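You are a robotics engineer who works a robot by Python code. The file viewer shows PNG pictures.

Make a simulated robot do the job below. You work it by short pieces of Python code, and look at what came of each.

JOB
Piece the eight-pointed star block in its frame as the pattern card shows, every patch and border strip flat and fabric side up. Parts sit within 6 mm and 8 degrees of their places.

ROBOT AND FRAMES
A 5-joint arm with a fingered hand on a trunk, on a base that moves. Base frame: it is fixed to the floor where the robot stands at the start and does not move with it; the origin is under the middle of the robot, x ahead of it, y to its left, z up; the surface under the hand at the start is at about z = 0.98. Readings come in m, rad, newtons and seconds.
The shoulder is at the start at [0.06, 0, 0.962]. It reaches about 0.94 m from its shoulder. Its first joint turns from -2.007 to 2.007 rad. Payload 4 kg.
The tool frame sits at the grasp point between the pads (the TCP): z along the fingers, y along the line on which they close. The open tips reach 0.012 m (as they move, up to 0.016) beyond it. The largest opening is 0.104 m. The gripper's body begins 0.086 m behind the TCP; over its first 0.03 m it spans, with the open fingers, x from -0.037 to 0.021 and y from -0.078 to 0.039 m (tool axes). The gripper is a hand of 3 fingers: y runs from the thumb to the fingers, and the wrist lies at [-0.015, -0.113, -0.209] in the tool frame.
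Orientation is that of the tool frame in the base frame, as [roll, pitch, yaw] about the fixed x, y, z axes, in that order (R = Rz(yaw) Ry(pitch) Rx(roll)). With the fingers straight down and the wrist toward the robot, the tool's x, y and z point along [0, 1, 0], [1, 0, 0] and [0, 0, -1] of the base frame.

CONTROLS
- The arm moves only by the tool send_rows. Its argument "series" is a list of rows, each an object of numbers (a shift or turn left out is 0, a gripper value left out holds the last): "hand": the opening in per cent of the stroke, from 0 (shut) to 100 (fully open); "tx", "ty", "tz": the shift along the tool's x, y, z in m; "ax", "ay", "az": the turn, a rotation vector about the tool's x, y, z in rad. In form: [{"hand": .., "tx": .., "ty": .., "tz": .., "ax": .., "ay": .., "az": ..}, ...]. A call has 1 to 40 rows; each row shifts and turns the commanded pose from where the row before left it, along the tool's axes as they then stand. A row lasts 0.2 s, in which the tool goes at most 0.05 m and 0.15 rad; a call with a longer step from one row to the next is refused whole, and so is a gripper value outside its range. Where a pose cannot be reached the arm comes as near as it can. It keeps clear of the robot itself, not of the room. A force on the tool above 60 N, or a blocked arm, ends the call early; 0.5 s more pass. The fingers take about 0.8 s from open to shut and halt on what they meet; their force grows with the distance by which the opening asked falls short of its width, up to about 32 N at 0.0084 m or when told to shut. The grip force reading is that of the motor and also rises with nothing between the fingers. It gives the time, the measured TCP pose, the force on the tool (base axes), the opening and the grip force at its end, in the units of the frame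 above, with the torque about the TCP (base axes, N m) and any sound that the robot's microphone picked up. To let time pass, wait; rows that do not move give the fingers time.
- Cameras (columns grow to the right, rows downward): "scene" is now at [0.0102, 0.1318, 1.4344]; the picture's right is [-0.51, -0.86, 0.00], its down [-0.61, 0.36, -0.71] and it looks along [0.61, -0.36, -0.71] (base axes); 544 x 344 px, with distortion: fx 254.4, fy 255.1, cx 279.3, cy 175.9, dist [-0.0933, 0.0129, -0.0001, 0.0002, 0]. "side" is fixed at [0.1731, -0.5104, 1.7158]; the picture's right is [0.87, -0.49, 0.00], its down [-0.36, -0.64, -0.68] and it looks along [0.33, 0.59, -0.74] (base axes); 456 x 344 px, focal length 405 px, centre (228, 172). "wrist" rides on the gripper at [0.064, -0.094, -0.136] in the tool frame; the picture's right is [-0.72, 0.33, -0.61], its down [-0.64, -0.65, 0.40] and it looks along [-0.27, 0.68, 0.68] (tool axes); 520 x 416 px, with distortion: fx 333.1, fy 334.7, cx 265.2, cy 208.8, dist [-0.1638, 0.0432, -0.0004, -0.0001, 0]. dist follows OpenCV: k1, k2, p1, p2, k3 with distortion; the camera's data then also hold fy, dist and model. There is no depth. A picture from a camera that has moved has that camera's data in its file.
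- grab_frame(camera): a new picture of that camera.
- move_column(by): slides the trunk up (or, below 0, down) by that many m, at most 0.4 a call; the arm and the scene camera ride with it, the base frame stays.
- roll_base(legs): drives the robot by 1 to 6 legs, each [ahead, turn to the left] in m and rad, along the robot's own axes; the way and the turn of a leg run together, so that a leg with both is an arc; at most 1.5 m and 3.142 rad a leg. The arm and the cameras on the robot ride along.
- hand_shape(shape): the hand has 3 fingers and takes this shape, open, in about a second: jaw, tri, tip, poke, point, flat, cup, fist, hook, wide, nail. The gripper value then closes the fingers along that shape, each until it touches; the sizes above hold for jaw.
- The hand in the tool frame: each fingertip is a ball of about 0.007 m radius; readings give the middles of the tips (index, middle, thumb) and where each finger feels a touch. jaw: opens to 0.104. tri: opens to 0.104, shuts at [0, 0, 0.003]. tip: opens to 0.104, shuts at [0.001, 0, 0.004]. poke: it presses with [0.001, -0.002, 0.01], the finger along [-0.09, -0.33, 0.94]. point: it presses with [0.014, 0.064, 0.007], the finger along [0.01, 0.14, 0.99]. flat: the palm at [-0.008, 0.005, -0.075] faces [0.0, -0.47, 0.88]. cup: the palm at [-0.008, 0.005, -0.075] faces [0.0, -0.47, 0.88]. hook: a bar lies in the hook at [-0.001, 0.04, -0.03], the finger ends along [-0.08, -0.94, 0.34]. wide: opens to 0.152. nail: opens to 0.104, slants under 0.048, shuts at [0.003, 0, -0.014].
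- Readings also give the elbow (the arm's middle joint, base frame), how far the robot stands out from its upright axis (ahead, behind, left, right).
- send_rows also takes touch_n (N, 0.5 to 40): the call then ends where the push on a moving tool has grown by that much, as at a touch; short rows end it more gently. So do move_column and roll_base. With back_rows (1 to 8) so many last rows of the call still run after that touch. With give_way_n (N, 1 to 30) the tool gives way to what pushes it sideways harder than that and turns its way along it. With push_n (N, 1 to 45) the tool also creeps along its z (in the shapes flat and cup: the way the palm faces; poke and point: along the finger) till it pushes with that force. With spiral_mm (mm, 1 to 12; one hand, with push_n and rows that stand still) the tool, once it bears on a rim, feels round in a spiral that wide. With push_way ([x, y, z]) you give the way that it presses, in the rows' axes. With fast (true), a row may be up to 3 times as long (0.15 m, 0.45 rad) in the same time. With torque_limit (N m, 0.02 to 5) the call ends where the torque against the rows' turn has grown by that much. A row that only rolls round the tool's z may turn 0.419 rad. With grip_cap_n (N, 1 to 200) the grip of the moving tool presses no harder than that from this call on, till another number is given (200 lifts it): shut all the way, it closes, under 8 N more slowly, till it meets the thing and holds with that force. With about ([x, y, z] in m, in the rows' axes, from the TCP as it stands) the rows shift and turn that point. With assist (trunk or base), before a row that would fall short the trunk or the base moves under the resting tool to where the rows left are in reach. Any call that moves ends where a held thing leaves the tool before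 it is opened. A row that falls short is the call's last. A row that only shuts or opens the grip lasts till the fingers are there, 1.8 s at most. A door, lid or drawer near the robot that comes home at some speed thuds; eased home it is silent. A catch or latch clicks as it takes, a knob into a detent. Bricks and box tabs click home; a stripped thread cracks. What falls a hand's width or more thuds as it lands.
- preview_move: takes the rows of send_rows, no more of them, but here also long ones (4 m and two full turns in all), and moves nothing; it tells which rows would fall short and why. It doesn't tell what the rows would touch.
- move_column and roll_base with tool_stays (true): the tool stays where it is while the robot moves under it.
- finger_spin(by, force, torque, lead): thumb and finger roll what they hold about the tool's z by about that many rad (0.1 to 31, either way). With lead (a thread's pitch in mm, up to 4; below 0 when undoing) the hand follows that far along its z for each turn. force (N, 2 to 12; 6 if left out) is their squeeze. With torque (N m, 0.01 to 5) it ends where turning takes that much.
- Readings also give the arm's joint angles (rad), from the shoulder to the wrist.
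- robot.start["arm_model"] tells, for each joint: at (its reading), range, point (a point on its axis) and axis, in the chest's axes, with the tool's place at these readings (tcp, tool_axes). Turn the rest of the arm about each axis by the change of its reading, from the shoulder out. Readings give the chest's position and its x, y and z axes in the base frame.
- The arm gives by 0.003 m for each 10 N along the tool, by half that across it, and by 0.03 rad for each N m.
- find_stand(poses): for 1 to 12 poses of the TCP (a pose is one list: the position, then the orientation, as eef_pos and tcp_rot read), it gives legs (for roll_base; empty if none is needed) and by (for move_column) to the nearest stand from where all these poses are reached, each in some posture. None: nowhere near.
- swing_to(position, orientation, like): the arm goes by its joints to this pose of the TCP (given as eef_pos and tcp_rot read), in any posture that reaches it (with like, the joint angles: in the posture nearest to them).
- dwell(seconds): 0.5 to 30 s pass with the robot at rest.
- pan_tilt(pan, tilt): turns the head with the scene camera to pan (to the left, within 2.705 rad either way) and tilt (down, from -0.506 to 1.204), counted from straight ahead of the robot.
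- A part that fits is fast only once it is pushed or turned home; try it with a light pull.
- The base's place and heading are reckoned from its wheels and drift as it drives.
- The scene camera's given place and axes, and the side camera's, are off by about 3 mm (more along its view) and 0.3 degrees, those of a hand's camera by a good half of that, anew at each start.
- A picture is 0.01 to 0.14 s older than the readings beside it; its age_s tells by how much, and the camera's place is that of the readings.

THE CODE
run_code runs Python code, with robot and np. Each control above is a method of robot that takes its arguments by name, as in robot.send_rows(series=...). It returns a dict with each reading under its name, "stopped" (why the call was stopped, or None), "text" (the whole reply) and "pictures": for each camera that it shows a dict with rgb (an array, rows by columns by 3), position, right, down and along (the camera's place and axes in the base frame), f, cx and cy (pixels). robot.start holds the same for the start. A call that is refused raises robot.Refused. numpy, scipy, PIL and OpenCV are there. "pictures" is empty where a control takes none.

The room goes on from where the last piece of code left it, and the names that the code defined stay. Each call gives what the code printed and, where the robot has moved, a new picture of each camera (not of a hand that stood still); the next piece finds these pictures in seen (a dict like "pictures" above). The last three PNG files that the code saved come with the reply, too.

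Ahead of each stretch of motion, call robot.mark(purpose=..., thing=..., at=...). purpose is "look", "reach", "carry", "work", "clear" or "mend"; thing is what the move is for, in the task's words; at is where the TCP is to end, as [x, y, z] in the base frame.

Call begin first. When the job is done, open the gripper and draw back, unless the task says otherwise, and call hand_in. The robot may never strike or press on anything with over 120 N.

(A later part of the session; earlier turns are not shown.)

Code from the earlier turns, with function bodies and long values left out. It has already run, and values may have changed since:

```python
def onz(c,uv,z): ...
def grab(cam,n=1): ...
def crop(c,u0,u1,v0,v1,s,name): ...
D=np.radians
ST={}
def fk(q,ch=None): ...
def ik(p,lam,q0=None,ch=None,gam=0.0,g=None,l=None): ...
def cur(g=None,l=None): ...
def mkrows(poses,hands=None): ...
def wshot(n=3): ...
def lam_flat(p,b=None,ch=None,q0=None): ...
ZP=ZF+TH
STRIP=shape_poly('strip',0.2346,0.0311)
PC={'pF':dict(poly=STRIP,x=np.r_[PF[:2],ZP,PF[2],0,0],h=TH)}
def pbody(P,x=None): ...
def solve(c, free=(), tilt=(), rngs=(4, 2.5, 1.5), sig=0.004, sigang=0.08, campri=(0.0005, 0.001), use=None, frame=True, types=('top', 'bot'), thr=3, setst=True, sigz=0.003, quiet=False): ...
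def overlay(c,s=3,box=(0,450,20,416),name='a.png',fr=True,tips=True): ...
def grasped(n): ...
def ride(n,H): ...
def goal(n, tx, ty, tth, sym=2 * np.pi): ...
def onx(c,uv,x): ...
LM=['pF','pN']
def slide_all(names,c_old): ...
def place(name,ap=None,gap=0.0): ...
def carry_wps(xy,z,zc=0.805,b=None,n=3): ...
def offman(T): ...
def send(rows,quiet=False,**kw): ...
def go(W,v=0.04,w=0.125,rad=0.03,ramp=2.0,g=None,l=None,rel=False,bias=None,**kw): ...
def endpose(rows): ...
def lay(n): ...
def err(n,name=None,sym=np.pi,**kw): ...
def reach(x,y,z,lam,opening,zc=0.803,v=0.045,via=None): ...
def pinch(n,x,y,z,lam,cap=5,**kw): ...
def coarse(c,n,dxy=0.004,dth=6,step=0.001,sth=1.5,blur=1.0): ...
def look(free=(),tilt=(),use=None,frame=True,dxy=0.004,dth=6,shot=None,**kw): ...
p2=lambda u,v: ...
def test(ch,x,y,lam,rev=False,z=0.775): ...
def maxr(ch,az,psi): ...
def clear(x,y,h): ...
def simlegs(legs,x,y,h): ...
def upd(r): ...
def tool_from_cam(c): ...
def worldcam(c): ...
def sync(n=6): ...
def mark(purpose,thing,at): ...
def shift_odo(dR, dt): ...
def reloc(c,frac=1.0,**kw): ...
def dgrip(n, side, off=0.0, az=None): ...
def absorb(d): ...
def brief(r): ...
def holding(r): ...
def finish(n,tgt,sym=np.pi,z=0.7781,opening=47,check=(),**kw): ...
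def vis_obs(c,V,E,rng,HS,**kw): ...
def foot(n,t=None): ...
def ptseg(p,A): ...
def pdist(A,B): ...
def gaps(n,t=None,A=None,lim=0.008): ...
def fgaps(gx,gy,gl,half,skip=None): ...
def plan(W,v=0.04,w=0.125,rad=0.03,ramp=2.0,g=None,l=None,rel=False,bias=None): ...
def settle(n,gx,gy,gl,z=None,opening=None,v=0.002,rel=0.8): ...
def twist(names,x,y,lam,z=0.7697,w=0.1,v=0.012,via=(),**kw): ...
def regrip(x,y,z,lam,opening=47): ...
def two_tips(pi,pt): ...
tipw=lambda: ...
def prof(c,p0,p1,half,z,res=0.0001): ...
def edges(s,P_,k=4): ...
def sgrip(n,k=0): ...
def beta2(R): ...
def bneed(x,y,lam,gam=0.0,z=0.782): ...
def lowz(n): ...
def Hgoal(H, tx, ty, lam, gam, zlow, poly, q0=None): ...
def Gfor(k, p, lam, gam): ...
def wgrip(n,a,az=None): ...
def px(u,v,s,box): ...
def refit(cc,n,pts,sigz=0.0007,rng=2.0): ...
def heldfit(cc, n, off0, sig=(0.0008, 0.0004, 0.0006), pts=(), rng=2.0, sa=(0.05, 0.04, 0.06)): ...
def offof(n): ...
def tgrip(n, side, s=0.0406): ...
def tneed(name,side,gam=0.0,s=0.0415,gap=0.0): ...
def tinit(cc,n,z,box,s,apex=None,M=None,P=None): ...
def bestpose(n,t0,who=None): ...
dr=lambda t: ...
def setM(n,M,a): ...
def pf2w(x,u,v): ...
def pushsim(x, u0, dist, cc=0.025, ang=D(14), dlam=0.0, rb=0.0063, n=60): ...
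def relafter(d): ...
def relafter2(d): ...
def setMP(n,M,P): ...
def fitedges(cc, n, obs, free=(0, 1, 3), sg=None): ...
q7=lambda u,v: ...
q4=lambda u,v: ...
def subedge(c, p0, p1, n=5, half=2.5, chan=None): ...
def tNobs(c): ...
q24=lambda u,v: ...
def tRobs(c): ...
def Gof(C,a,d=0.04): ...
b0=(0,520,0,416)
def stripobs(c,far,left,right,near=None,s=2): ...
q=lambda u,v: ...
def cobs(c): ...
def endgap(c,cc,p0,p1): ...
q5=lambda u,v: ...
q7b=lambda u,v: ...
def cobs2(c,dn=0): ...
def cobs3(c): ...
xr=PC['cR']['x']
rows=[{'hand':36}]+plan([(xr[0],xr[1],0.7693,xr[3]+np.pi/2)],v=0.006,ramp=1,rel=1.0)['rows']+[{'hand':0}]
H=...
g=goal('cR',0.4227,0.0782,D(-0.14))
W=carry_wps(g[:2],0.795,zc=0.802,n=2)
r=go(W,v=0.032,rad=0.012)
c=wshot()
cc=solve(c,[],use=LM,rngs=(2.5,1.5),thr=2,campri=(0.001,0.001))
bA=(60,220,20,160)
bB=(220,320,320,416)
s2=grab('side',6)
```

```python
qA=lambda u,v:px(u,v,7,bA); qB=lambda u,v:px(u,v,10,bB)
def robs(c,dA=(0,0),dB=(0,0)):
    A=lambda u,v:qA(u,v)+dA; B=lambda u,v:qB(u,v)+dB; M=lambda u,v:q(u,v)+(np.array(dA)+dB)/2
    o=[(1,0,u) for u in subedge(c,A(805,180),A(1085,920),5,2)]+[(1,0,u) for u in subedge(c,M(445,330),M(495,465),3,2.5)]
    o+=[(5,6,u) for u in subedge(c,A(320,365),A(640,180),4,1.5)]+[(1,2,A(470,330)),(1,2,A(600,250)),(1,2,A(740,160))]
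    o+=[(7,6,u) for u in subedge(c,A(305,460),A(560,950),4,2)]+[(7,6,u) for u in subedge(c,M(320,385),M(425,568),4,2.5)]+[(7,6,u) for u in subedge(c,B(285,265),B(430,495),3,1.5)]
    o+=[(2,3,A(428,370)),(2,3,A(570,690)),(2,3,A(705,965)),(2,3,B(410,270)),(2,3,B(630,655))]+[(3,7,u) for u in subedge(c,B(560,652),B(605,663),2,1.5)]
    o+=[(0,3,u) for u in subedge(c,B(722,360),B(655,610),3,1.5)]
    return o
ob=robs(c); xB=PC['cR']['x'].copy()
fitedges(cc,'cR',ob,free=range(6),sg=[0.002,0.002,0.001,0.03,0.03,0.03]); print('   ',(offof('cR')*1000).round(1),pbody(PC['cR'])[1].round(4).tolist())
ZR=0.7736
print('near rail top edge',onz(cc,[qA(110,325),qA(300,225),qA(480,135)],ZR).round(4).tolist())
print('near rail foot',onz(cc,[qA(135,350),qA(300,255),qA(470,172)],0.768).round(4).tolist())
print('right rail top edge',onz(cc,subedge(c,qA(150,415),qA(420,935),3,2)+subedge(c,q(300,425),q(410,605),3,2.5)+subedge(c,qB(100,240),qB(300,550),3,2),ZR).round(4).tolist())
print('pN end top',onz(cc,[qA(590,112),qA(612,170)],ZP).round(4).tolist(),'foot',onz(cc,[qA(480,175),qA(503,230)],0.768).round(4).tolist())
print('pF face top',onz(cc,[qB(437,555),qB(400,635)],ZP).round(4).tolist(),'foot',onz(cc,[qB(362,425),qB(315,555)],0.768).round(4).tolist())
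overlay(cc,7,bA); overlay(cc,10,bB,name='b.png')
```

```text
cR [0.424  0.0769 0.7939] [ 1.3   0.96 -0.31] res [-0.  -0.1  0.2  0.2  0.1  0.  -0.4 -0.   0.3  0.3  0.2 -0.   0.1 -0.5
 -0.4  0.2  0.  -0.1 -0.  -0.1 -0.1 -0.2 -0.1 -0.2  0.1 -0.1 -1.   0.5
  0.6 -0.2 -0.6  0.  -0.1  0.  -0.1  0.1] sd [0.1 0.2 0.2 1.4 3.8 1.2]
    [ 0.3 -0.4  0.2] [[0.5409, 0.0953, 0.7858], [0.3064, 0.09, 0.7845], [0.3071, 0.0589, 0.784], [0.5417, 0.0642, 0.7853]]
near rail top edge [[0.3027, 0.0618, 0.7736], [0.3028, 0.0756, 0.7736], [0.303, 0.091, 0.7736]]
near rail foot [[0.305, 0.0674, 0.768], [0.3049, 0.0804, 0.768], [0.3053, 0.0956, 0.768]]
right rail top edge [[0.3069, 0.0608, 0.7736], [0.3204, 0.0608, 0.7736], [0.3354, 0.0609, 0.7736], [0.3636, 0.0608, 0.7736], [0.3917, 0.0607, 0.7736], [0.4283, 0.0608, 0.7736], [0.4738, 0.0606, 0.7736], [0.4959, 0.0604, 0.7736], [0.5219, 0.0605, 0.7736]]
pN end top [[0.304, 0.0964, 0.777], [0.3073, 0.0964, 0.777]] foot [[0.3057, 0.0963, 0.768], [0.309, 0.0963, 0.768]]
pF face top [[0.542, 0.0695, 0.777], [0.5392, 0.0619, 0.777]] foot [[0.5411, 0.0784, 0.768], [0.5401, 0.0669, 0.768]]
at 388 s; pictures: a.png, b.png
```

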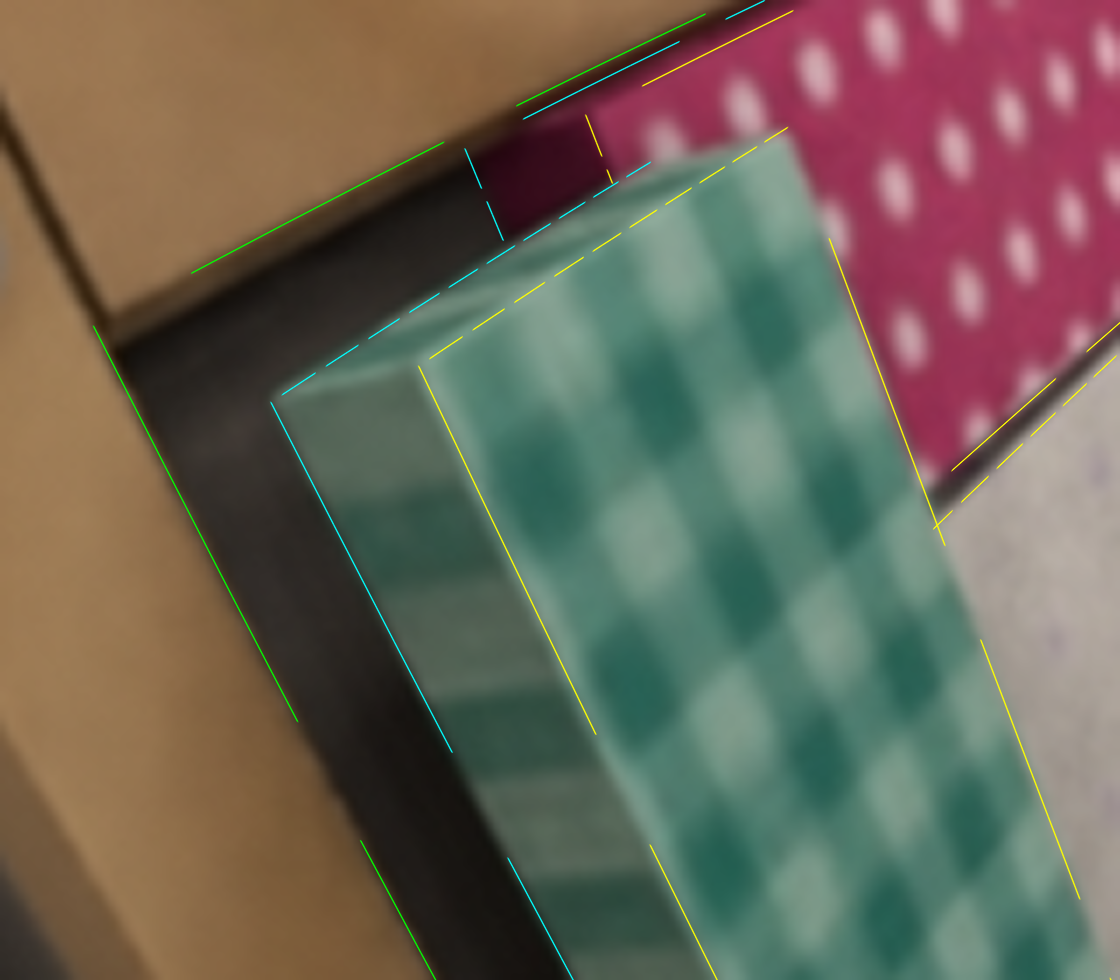

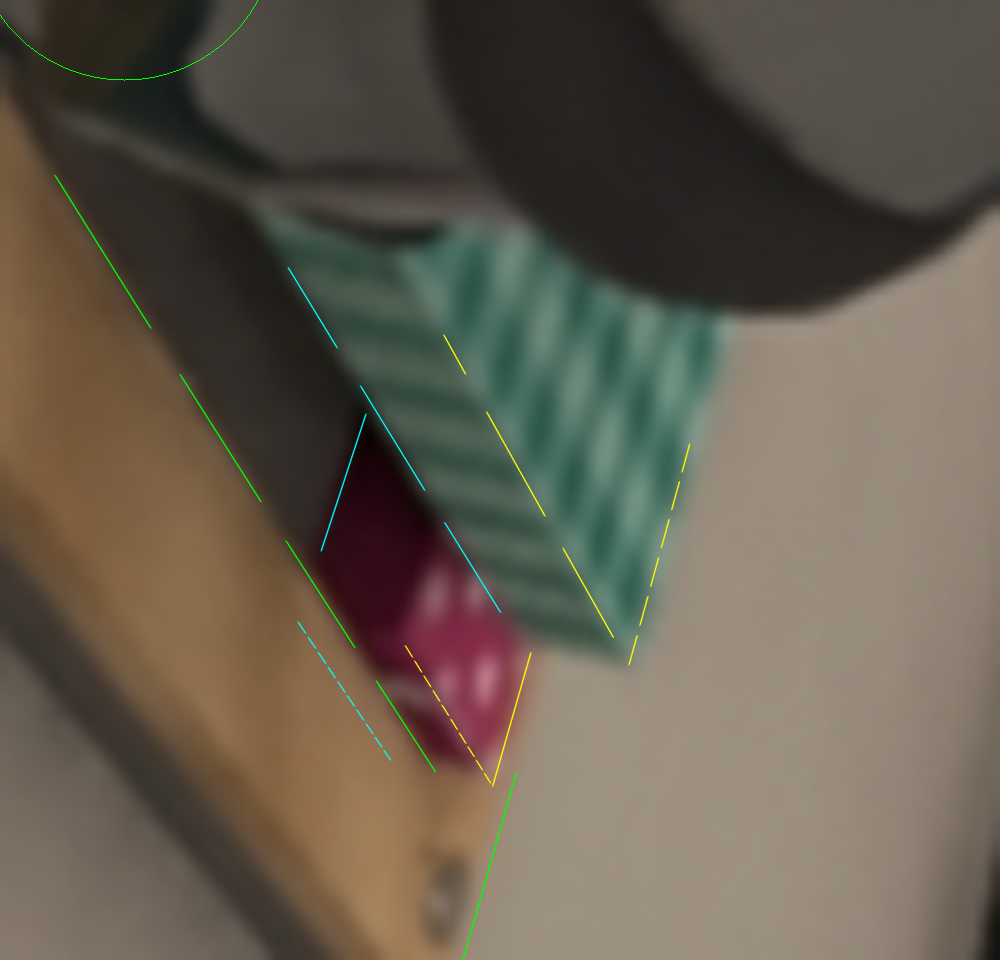

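```python
H=grasped('cR'); c0=cur(); lam=c0[3]+D(-0.14)-PC['cR']['x'][3]; gam=D(3.8)
g,bot=Hgoal(H,0.4224,0.0782,lam,gam,0.7783,STRIP); print(g.round(4),bot.round(4).tolist())
r=go([(g[0],g[1],g[2]+0.002,lam,None,gam),(g[0],g[1],max(g[2],0.7888),lam,None,gam)],v=0.004,ramp=1.5,rad=0.001,rel=1.0)
c=wshot(); ride('cR',H); cc=solve(c,[],use=LM,rngs=(2.5,1.5),thr=2,campri=(0.001,0.001)); ride('cR',H)
print(pbody(PC['cR'])[1].round(4).tolist(),tipw().round(4))
overlay(cc,7,bA); overlay(cc,10,bB,name='b.png')
```

```text
[0.4228 0.0783 0.7894] [[0.5397, 0.0936, 0.7796], [0.3051, 0.0939, 0.7829], [0.3051, 0.0628, 0.7816], [0.5397, 0.0625, 0.7783]]
t=388.9 stop=None G=[0.4215 0.0796 0.7899] lam=88.60 gam=3.73 beta=-34.9 F=[-0.2, -0.2, -0.1] gap=0.0245 gf=5.9 idx=[0.0001 0.0196 0.0051] th=[-0.0002 -0.0216  0.0029] chestz=1.1
    {'touch': [[0.0002, 0.0153, 0.0036], None, [0.0005, -0.0168, 0.002]]}
    cmd-act [ 0.4 -0.2  1.2] [-1.4 -0.7 -1.8]
cam corr [ 0.5 -1.2 -0.3 -1.4  0.9 -1.5] frame pts 64
[[0.5388, 0.0942, 0.7798], [0.3042, 0.0936, 0.783], [0.3043, 0.0625, 0.7818], [0.5388, 0.0631, 0.7786]] [[0.4236 0.0985 0.7891]
 [0.3929 0.0742 0.8448]
 [0.4215 0.0573 0.7885]]
at 389 s; pictures: scene, wrist, side, a.png, b.png
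```

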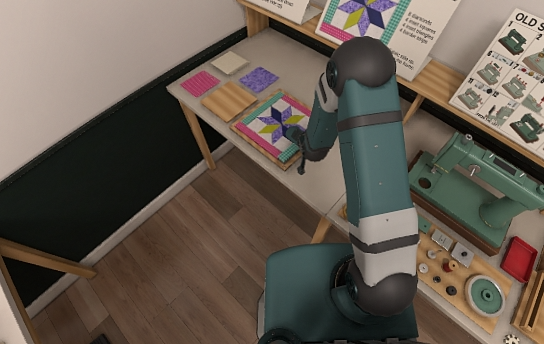

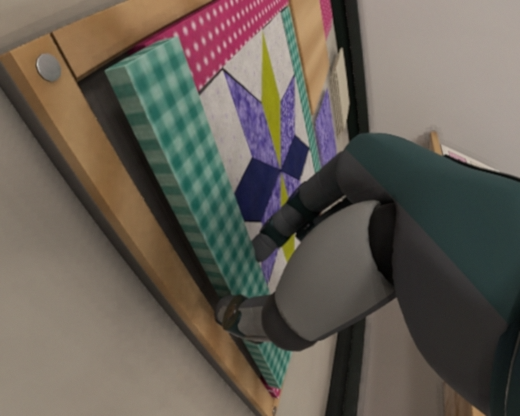

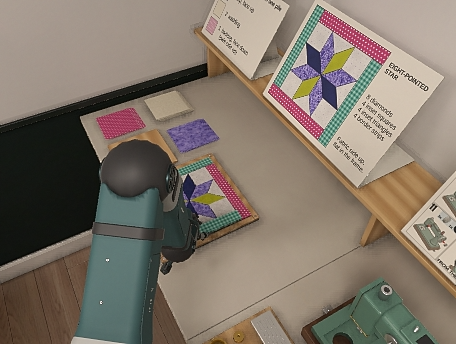

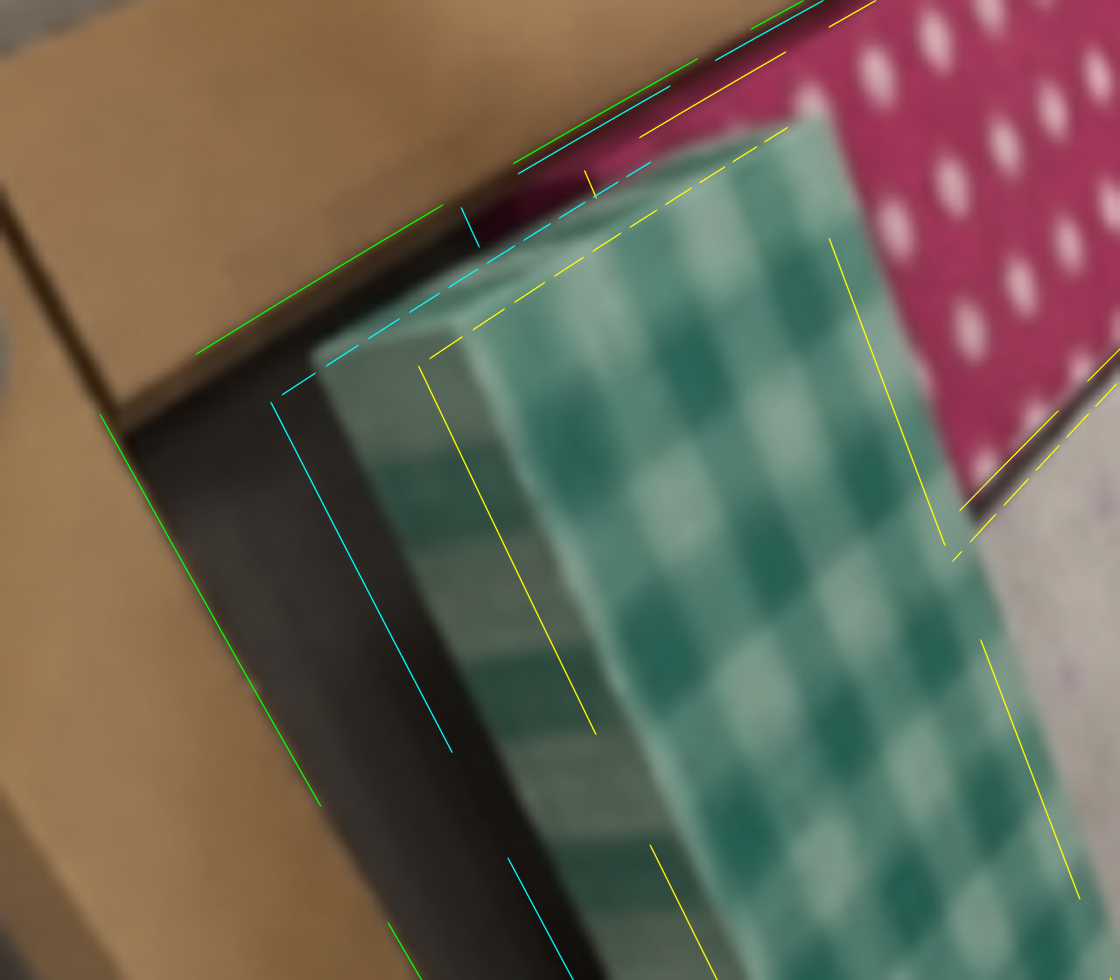

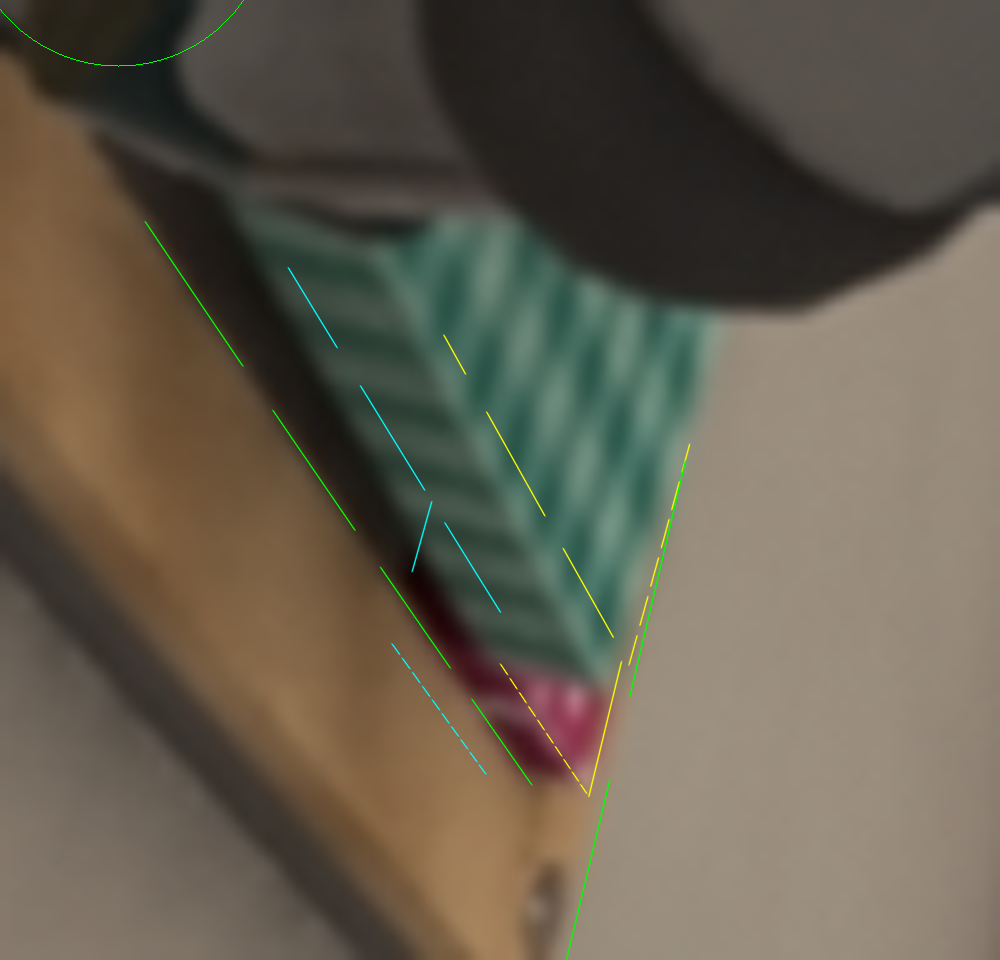

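```python
ob=robs(c,dA=np.array([38,-38])/7,dB=np.array([-30,15])/10)
fitedges(cc,'cR',ob,free=range(6),sg=[0.002,0.002,0.001,0.03,0.03,0.03]); print('   ',(offof('cR')*1000).round(1),pbody(PC['cR'])[1].round(4).tolist())
overlay(cc,7,bA); overlay(cc,10,bB,name='b.png')
```

```text
cR [0.4209 0.0778 0.7899] [-0.89  2.54  1.5 ] res [ 0.5  0.4  0.3 -0.5 -1.2  0.3 -0.3 -0.   0.2 -0.1 -0.5 -0.8 -0.1  0.1
  1.1 -0.2 -0.3 -0.2  0.4 -0.4 -0.3 -0.3  0.1 -0.3 -0.1 -0.   0.1 -0.1
 -1.5  1.2 -0.7  0.7 -0.5 -0.3 -0.1  0.4] sd [0.1 0.2 0.2 1.5 3.8 1.3]
    [ 1.  -0.6  0.3] [[0.5382, 0.092, 0.7785], [0.3037, 0.0955, 0.7848], [0.3032, 0.0644, 0.7834], [0.5377, 0.0609, 0.7771]]
at 389 s; pictures: a.png, b.png
```

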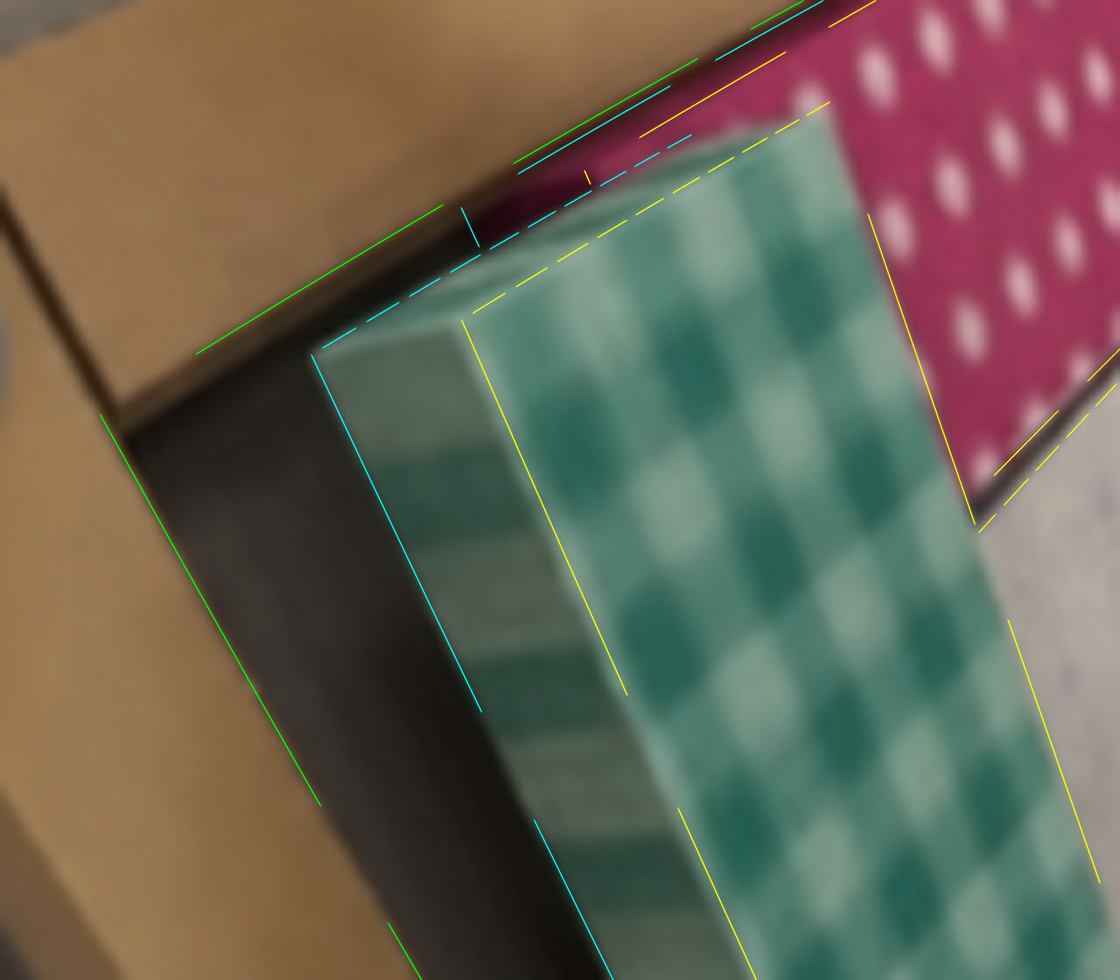

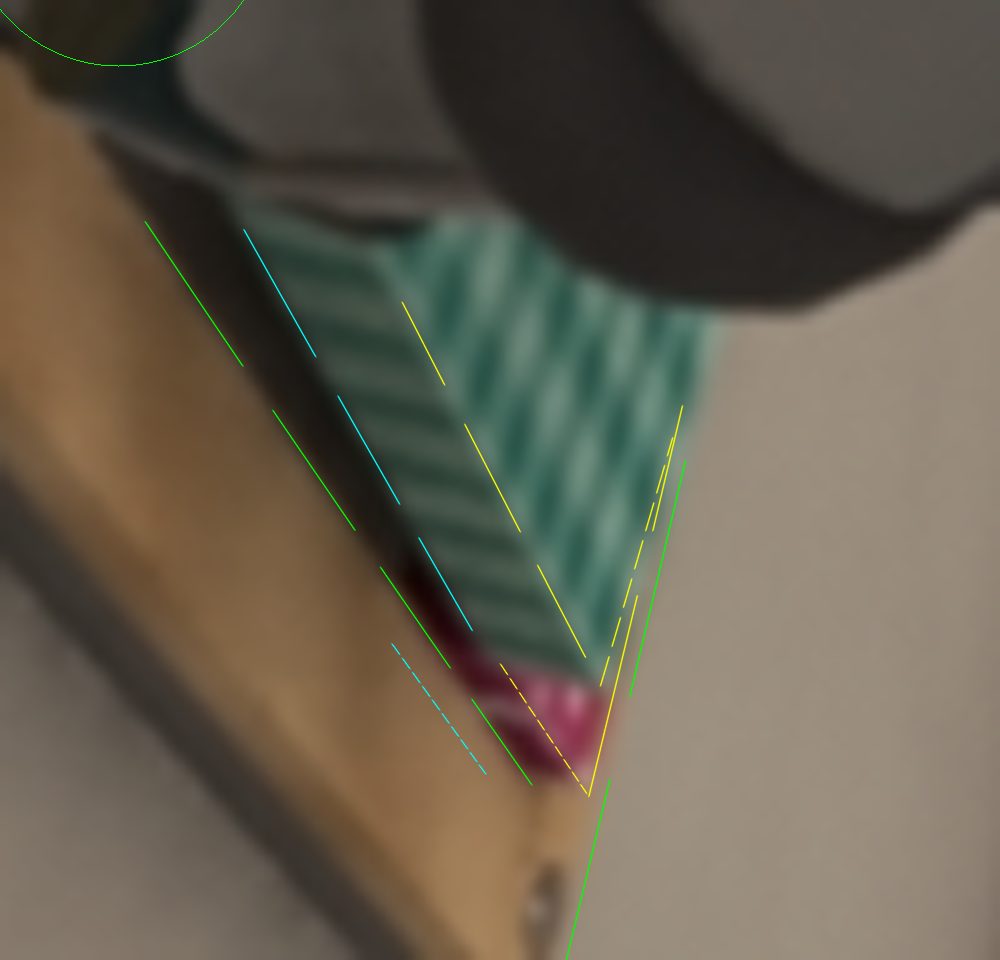

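```python
H=grasped('cR'); c0=cur()
def slow(dx,dy,dz,dl,dg=0.0,n=6):
    c0=cur(); tgt=c0+[dx,dy,dz,dl,dg]; q0,_=ik(c0[:3],c0[3],ST['q'],gam=c0[4]); q1,e=ik(tgt[:3],tgt[3],q0,gam=tgt[4]); assert e<2e-3
    p0,R0=fk(q0); cp,cR=ST['cmd']; P_=[]
    for k in range(1,n+1):
        s=k/n; s=s*s*(3-2*s); p,R=fk(q0+(q1-q0)*s); P_.append((cp+p-p0,R@R0.T@cR))
    return send(mkrows([ST['cmd']]+P_,[None]*n))
r=slow(0.0015,0.0,-0.0008,D(0.65))
c=wshot(); ride('cR',H); cc=solve(c,[],use=LM,rngs=(2.5,1.5),thr=2,campri=(0.001,0.001)); ride('cR',H)
print(pbody(PC['cR'])[1].round(4).tolist(),tipw().round(4))
overlay(cc,7,bA); overlay(cc,10,bB,name='b.png')
```

```text
t=390.2 stop=None G=[0.4236 0.0799 0.7895] lam=89.12 gam=3.70 beta=-35.7 F=[-0.4, 0.6, -0.1] gap=0.0245 gf=6.0 idx=[0.0001 0.0196 0.0051] th=[-0.0002 -0.0216  0.0029] chestz=1.1
    {'touch': [[0.0001, 0.0156, 0.0036], None, [-0.0005, -0.0155, 0.0029]]}
    cmd-act [-0.3 -0.4  0.8] [-0.9 -3.4  0.2]
cam corr [-0.  -0.8 -0.4 -1.7  1.5 -2. ] frame pts 70
[[0.5399, 0.0935, 0.7796], [0.3053, 0.0952, 0.7824], [0.3051, 0.0641, 0.7811], [0.5397, 0.0624, 0.7782]] [[0.4251 0.0991 0.7885]
 [0.3938 0.0746 0.8438]
 [0.4233 0.0579 0.7879]]
at 390 s; pictures: scene, wrist, side, a.png, b.png
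```

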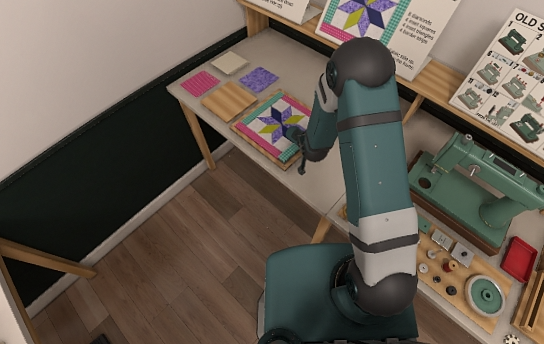

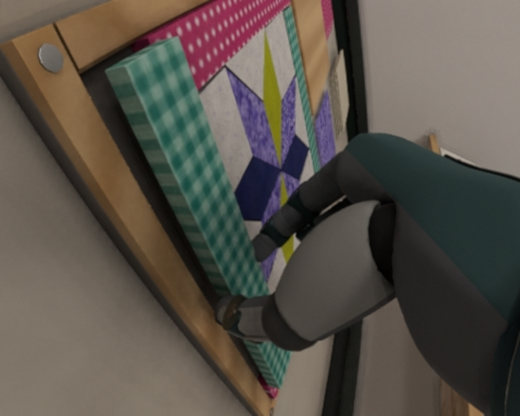

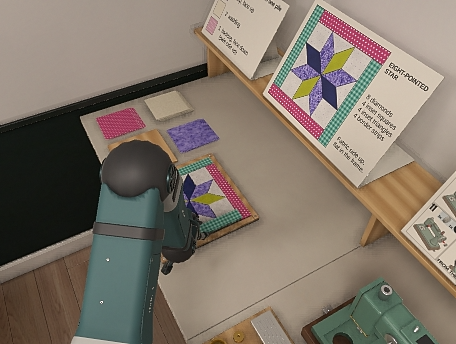

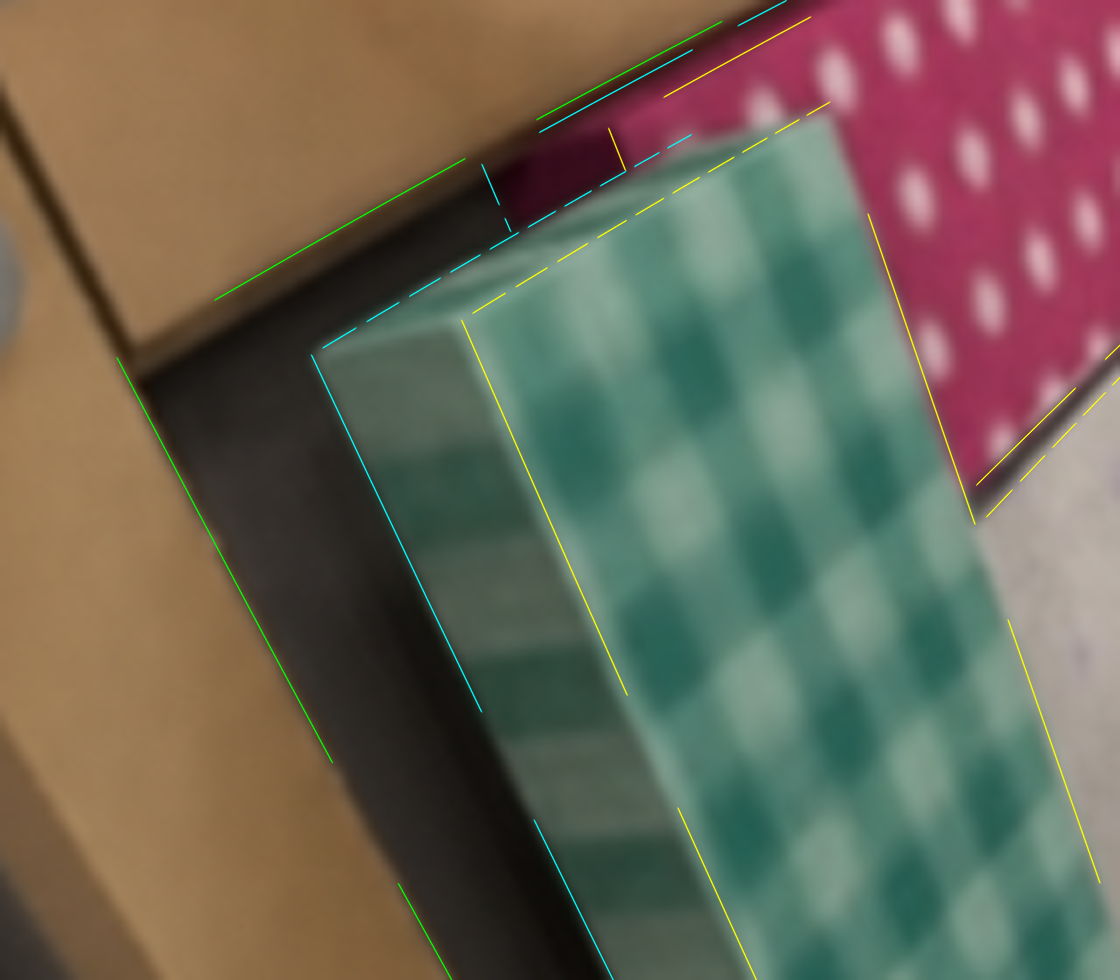

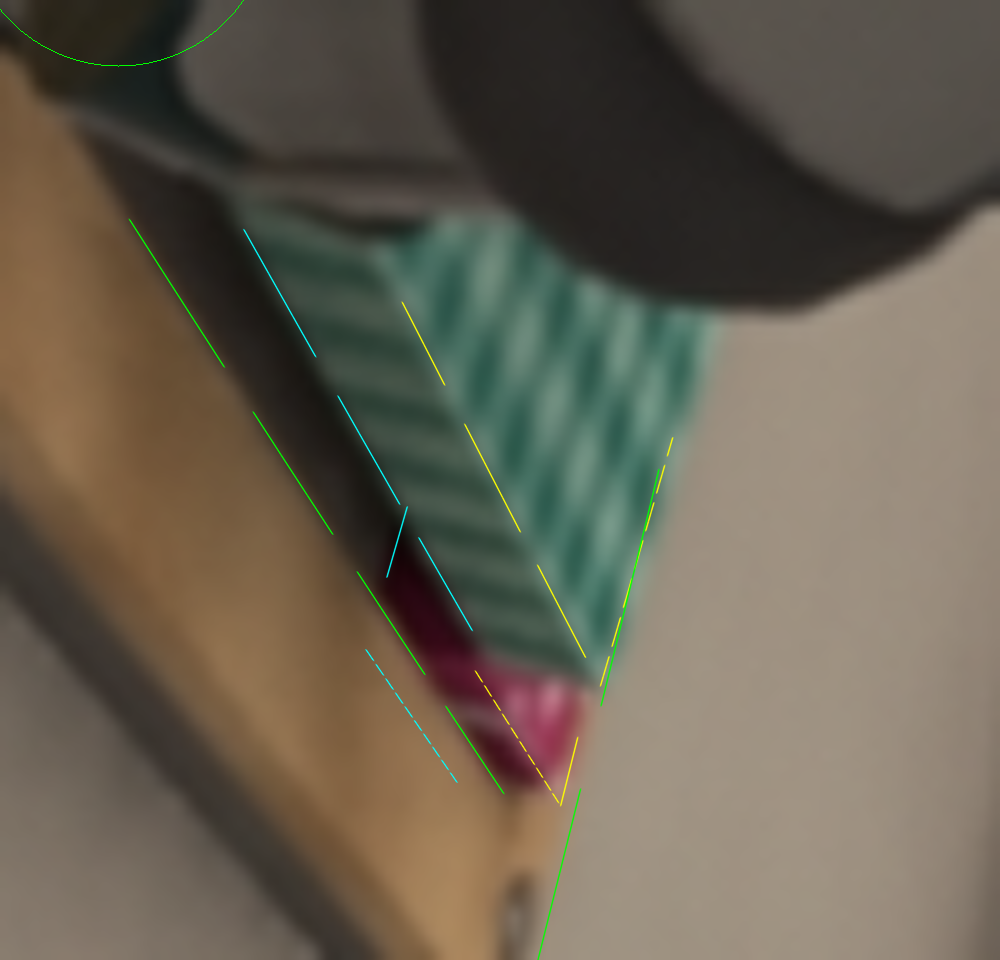

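```python
def robs2(c):
    A=qA; B=qB; M=q
    o=[(1,0,u) for u in subedge(c,A(852,170),A(1105,900),5,1.5)]+[(1,0,u) for u in subedge(c,M(450,330),M(497,465),3,2)]
    o+=[(5,6,u) for u in subedge(c,A(350,330),A(660,165),4,1.5)]+[(1,2,A(490,305)),(1,2,A(640,222)),(1,2,A(790,135))]
    o+=[(7,6,u) for u in subedge(c,A(345,425),A(595,945),4,1.5)]+[(7,6,u) for u in subedge(c,M(328,385),M(428,568),4,2.5)]+[(7,6,u) for u in subedge(c,B(255,255),B(400,505),3,1.5)]
    o+=[(2,3,A(465,330)),(2,3,A(610,670)),(2,3,A(745,965)),(2,3,B(385,265)),(2,3,B(598,672))]+[(3,7,u) for u in subedge(c,B(520,668),B(575,680),2,1.5)]
    o+=[(0,3,u) for u in subedge(c,B(712,360),B(630,610),3,1.5)]
    return o
fitedges(cc,'cR',robs2(c),free=range(6),sg=[0.002,0.002,0.001,0.03,0.03,0.03]); print('   ',(offof('cR')*1000).round(1),pbody(PC['cR'])[1].round(4).tolist())
def rep():
    b=pbody(PC['cR'])[1]; f=lambda i,j,x_:b[i,1]+(b[j,1]-b[i,1])*(x_-b[i,0])/(b[j,0]-b[i,0])
    print('inner clearances',{n:[round((p[1]-f(0,1,p[0]))*1000,1) for p in foot(n) if p[1]<0.0985] for n in('pN','sNR','D8','tR','D1','sFR')},gaps('cR',A=b[:,:2]).items())
rep()
print('right rail top edge',onz(cc,subedge(c,qA(170,440),qA(430,940),3,2)+subedge(c,q(305,425),q(412,605),3,2.5)+subedge(c,qB(140,240),qB(350,560),3,2),ZR).round(4).tolist())
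overlay(cc,7,bA); overlay(cc,10,bB,name='b.png')
```

```text
cR [0.4229 0.0787 0.789 ] [-0.45  2.94  0.65] res [ 0.3 -1.2  0.6  0.2  0.4  0.2 -0.3  0.1  0.6  0.6  0.1  0.1  0.1 -0.8
 -0.8  0.2  0.  -0.1 -0.1 -0.2 -0.1 -0.1  0.1 -0.1 -0.2 -0.1 -0.4  0.3
  0.1 -0.4 -0.6  0.7 -0.6 -0.3  0.   0.2] sd [0.1 0.2 0.2 1.4 3.8 1.3]
    [ 0.7 -0.4 -0. ] [[0.5402, 0.0938, 0.7795], [0.3056, 0.0956, 0.7822], [0.3054, 0.0645, 0.7806], [0.5399, 0.0627, 0.7779]]
inner clearances {'pN': [np.float64(0.5), np.float64(0.4)], 'sNR': [np.float64(-1.2), np.float64(-0.2)], 'D8': [np.float64(0.3)], 'tR': [np.float64(0.3), np.float64(0.9)], 'D1': [np.float64(0.4)], 'sFR': [np.float64(1.6), np.float64(1.1)]} dict_items([('pF', 0.8), ('pN', 0.4), ('D8', 0.3), ('sNR', -1.2), ('D1', 0.4), ('sFR', 1.1), ('tR', 0.3), ('near', 1.8), ('right', 1.3)])
right rail top edge [[0.3065, 0.0609, 0.7736], [0.319, 0.0608, 0.7736], [0.3329, 0.0609, 0.7736], [0.3599, 0.0607, 0.7736], [0.3869, 0.0608, 0.7736], [0.4221, 0.0608, 0.7736], [0.4677, 0.0605, 0.7736], [0.4905, 0.0605, 0.7736], [0.5172, 0.0603, 0.7736]]
at 390 s; pictures: a.png, b.png
```

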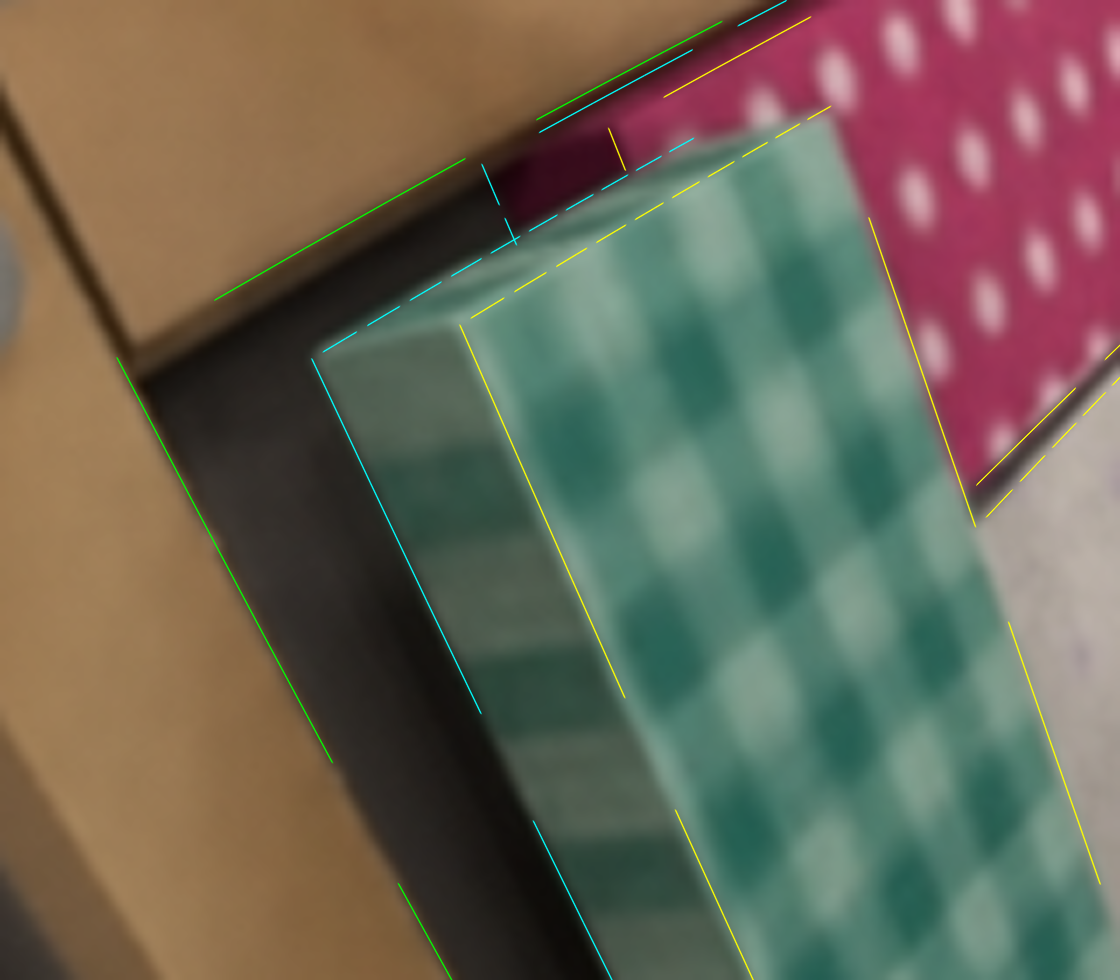

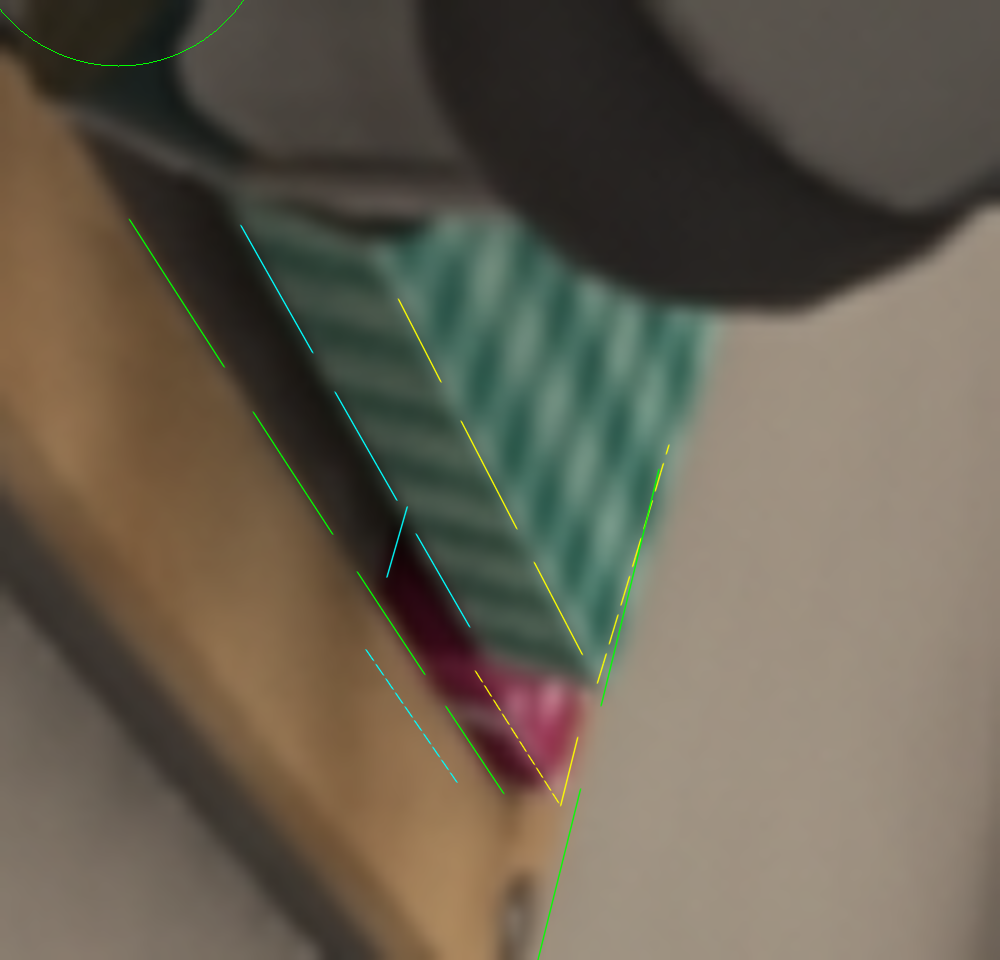

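```python
H=grasped('cR')
r=slow(-0.0005,-0.0014,-0.0005,D(0.38),n=5)
c=wshot(); ride('cR',H); cc=solve(c,[],use=LM,rngs=(2.5,1.5),thr=2,campri=(0.001,0.001)); ride('cR',H)
print(pbody(PC['cR'])[1].round(4).tolist(),tipw().round(4)); rep()
overlay(cc,7,bA); overlay(cc,10,bB,name='b.png')
```

```text
t=391.3 stop=None G=[0.4232 0.0776 0.7899] lam=89.55 gam=3.69 beta=-36.5 F=[0.3, -0.2, 0.7] gap=0.0245 gf=6.2 idx=[0.0001 0.0196 0.0051] th=[-0.0002 -0.0216  0.0029] chestz=1.1
    {'touch': [[0.001, 0.0145, 0.003], None, [0.0, -0.016, 0.0042]]}
    cmd-act [-0.4  0.4 -0.1] [-0.7 -0.7 -0.4]
cam corr [-0.2 -0.6 -1.  -2.   1.3 -1.8] frame pts 59
[[0.5396, 0.0925, 0.7807], [0.305, 0.0927, 0.7805], [0.3049, 0.0616, 0.7789], [0.5395, 0.0614, 0.7792]] [[0.4243 0.097  0.7883]
 [0.3925 0.0724 0.8432]
 [0.4229 0.0558 0.7877]]
inner clearances {'pN': [np.float64(3.2), np.float64(3.3)], 'sNR': [np.float64(1.5), np.float64(2.0)], 'D8': [np.float64(2.6)], 'tR': [np.float64(2.5), np.float64(2.6)], 'D1': [np.float64(2.1)], 'sFR': [np.float64(3.3), np.float64(2.4)]} dict_items([('pF', 1.4), ('pN', 3.2), ('D8', 2.6), ('sNR', 1.5), ('D1', 2.1), ('sFR', 2.4), ('tR', 2.5), ('near', 1.4), ('right', -0.4)])
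at 391 s; pictures: scene, wrist, side, a.png, b.png
```

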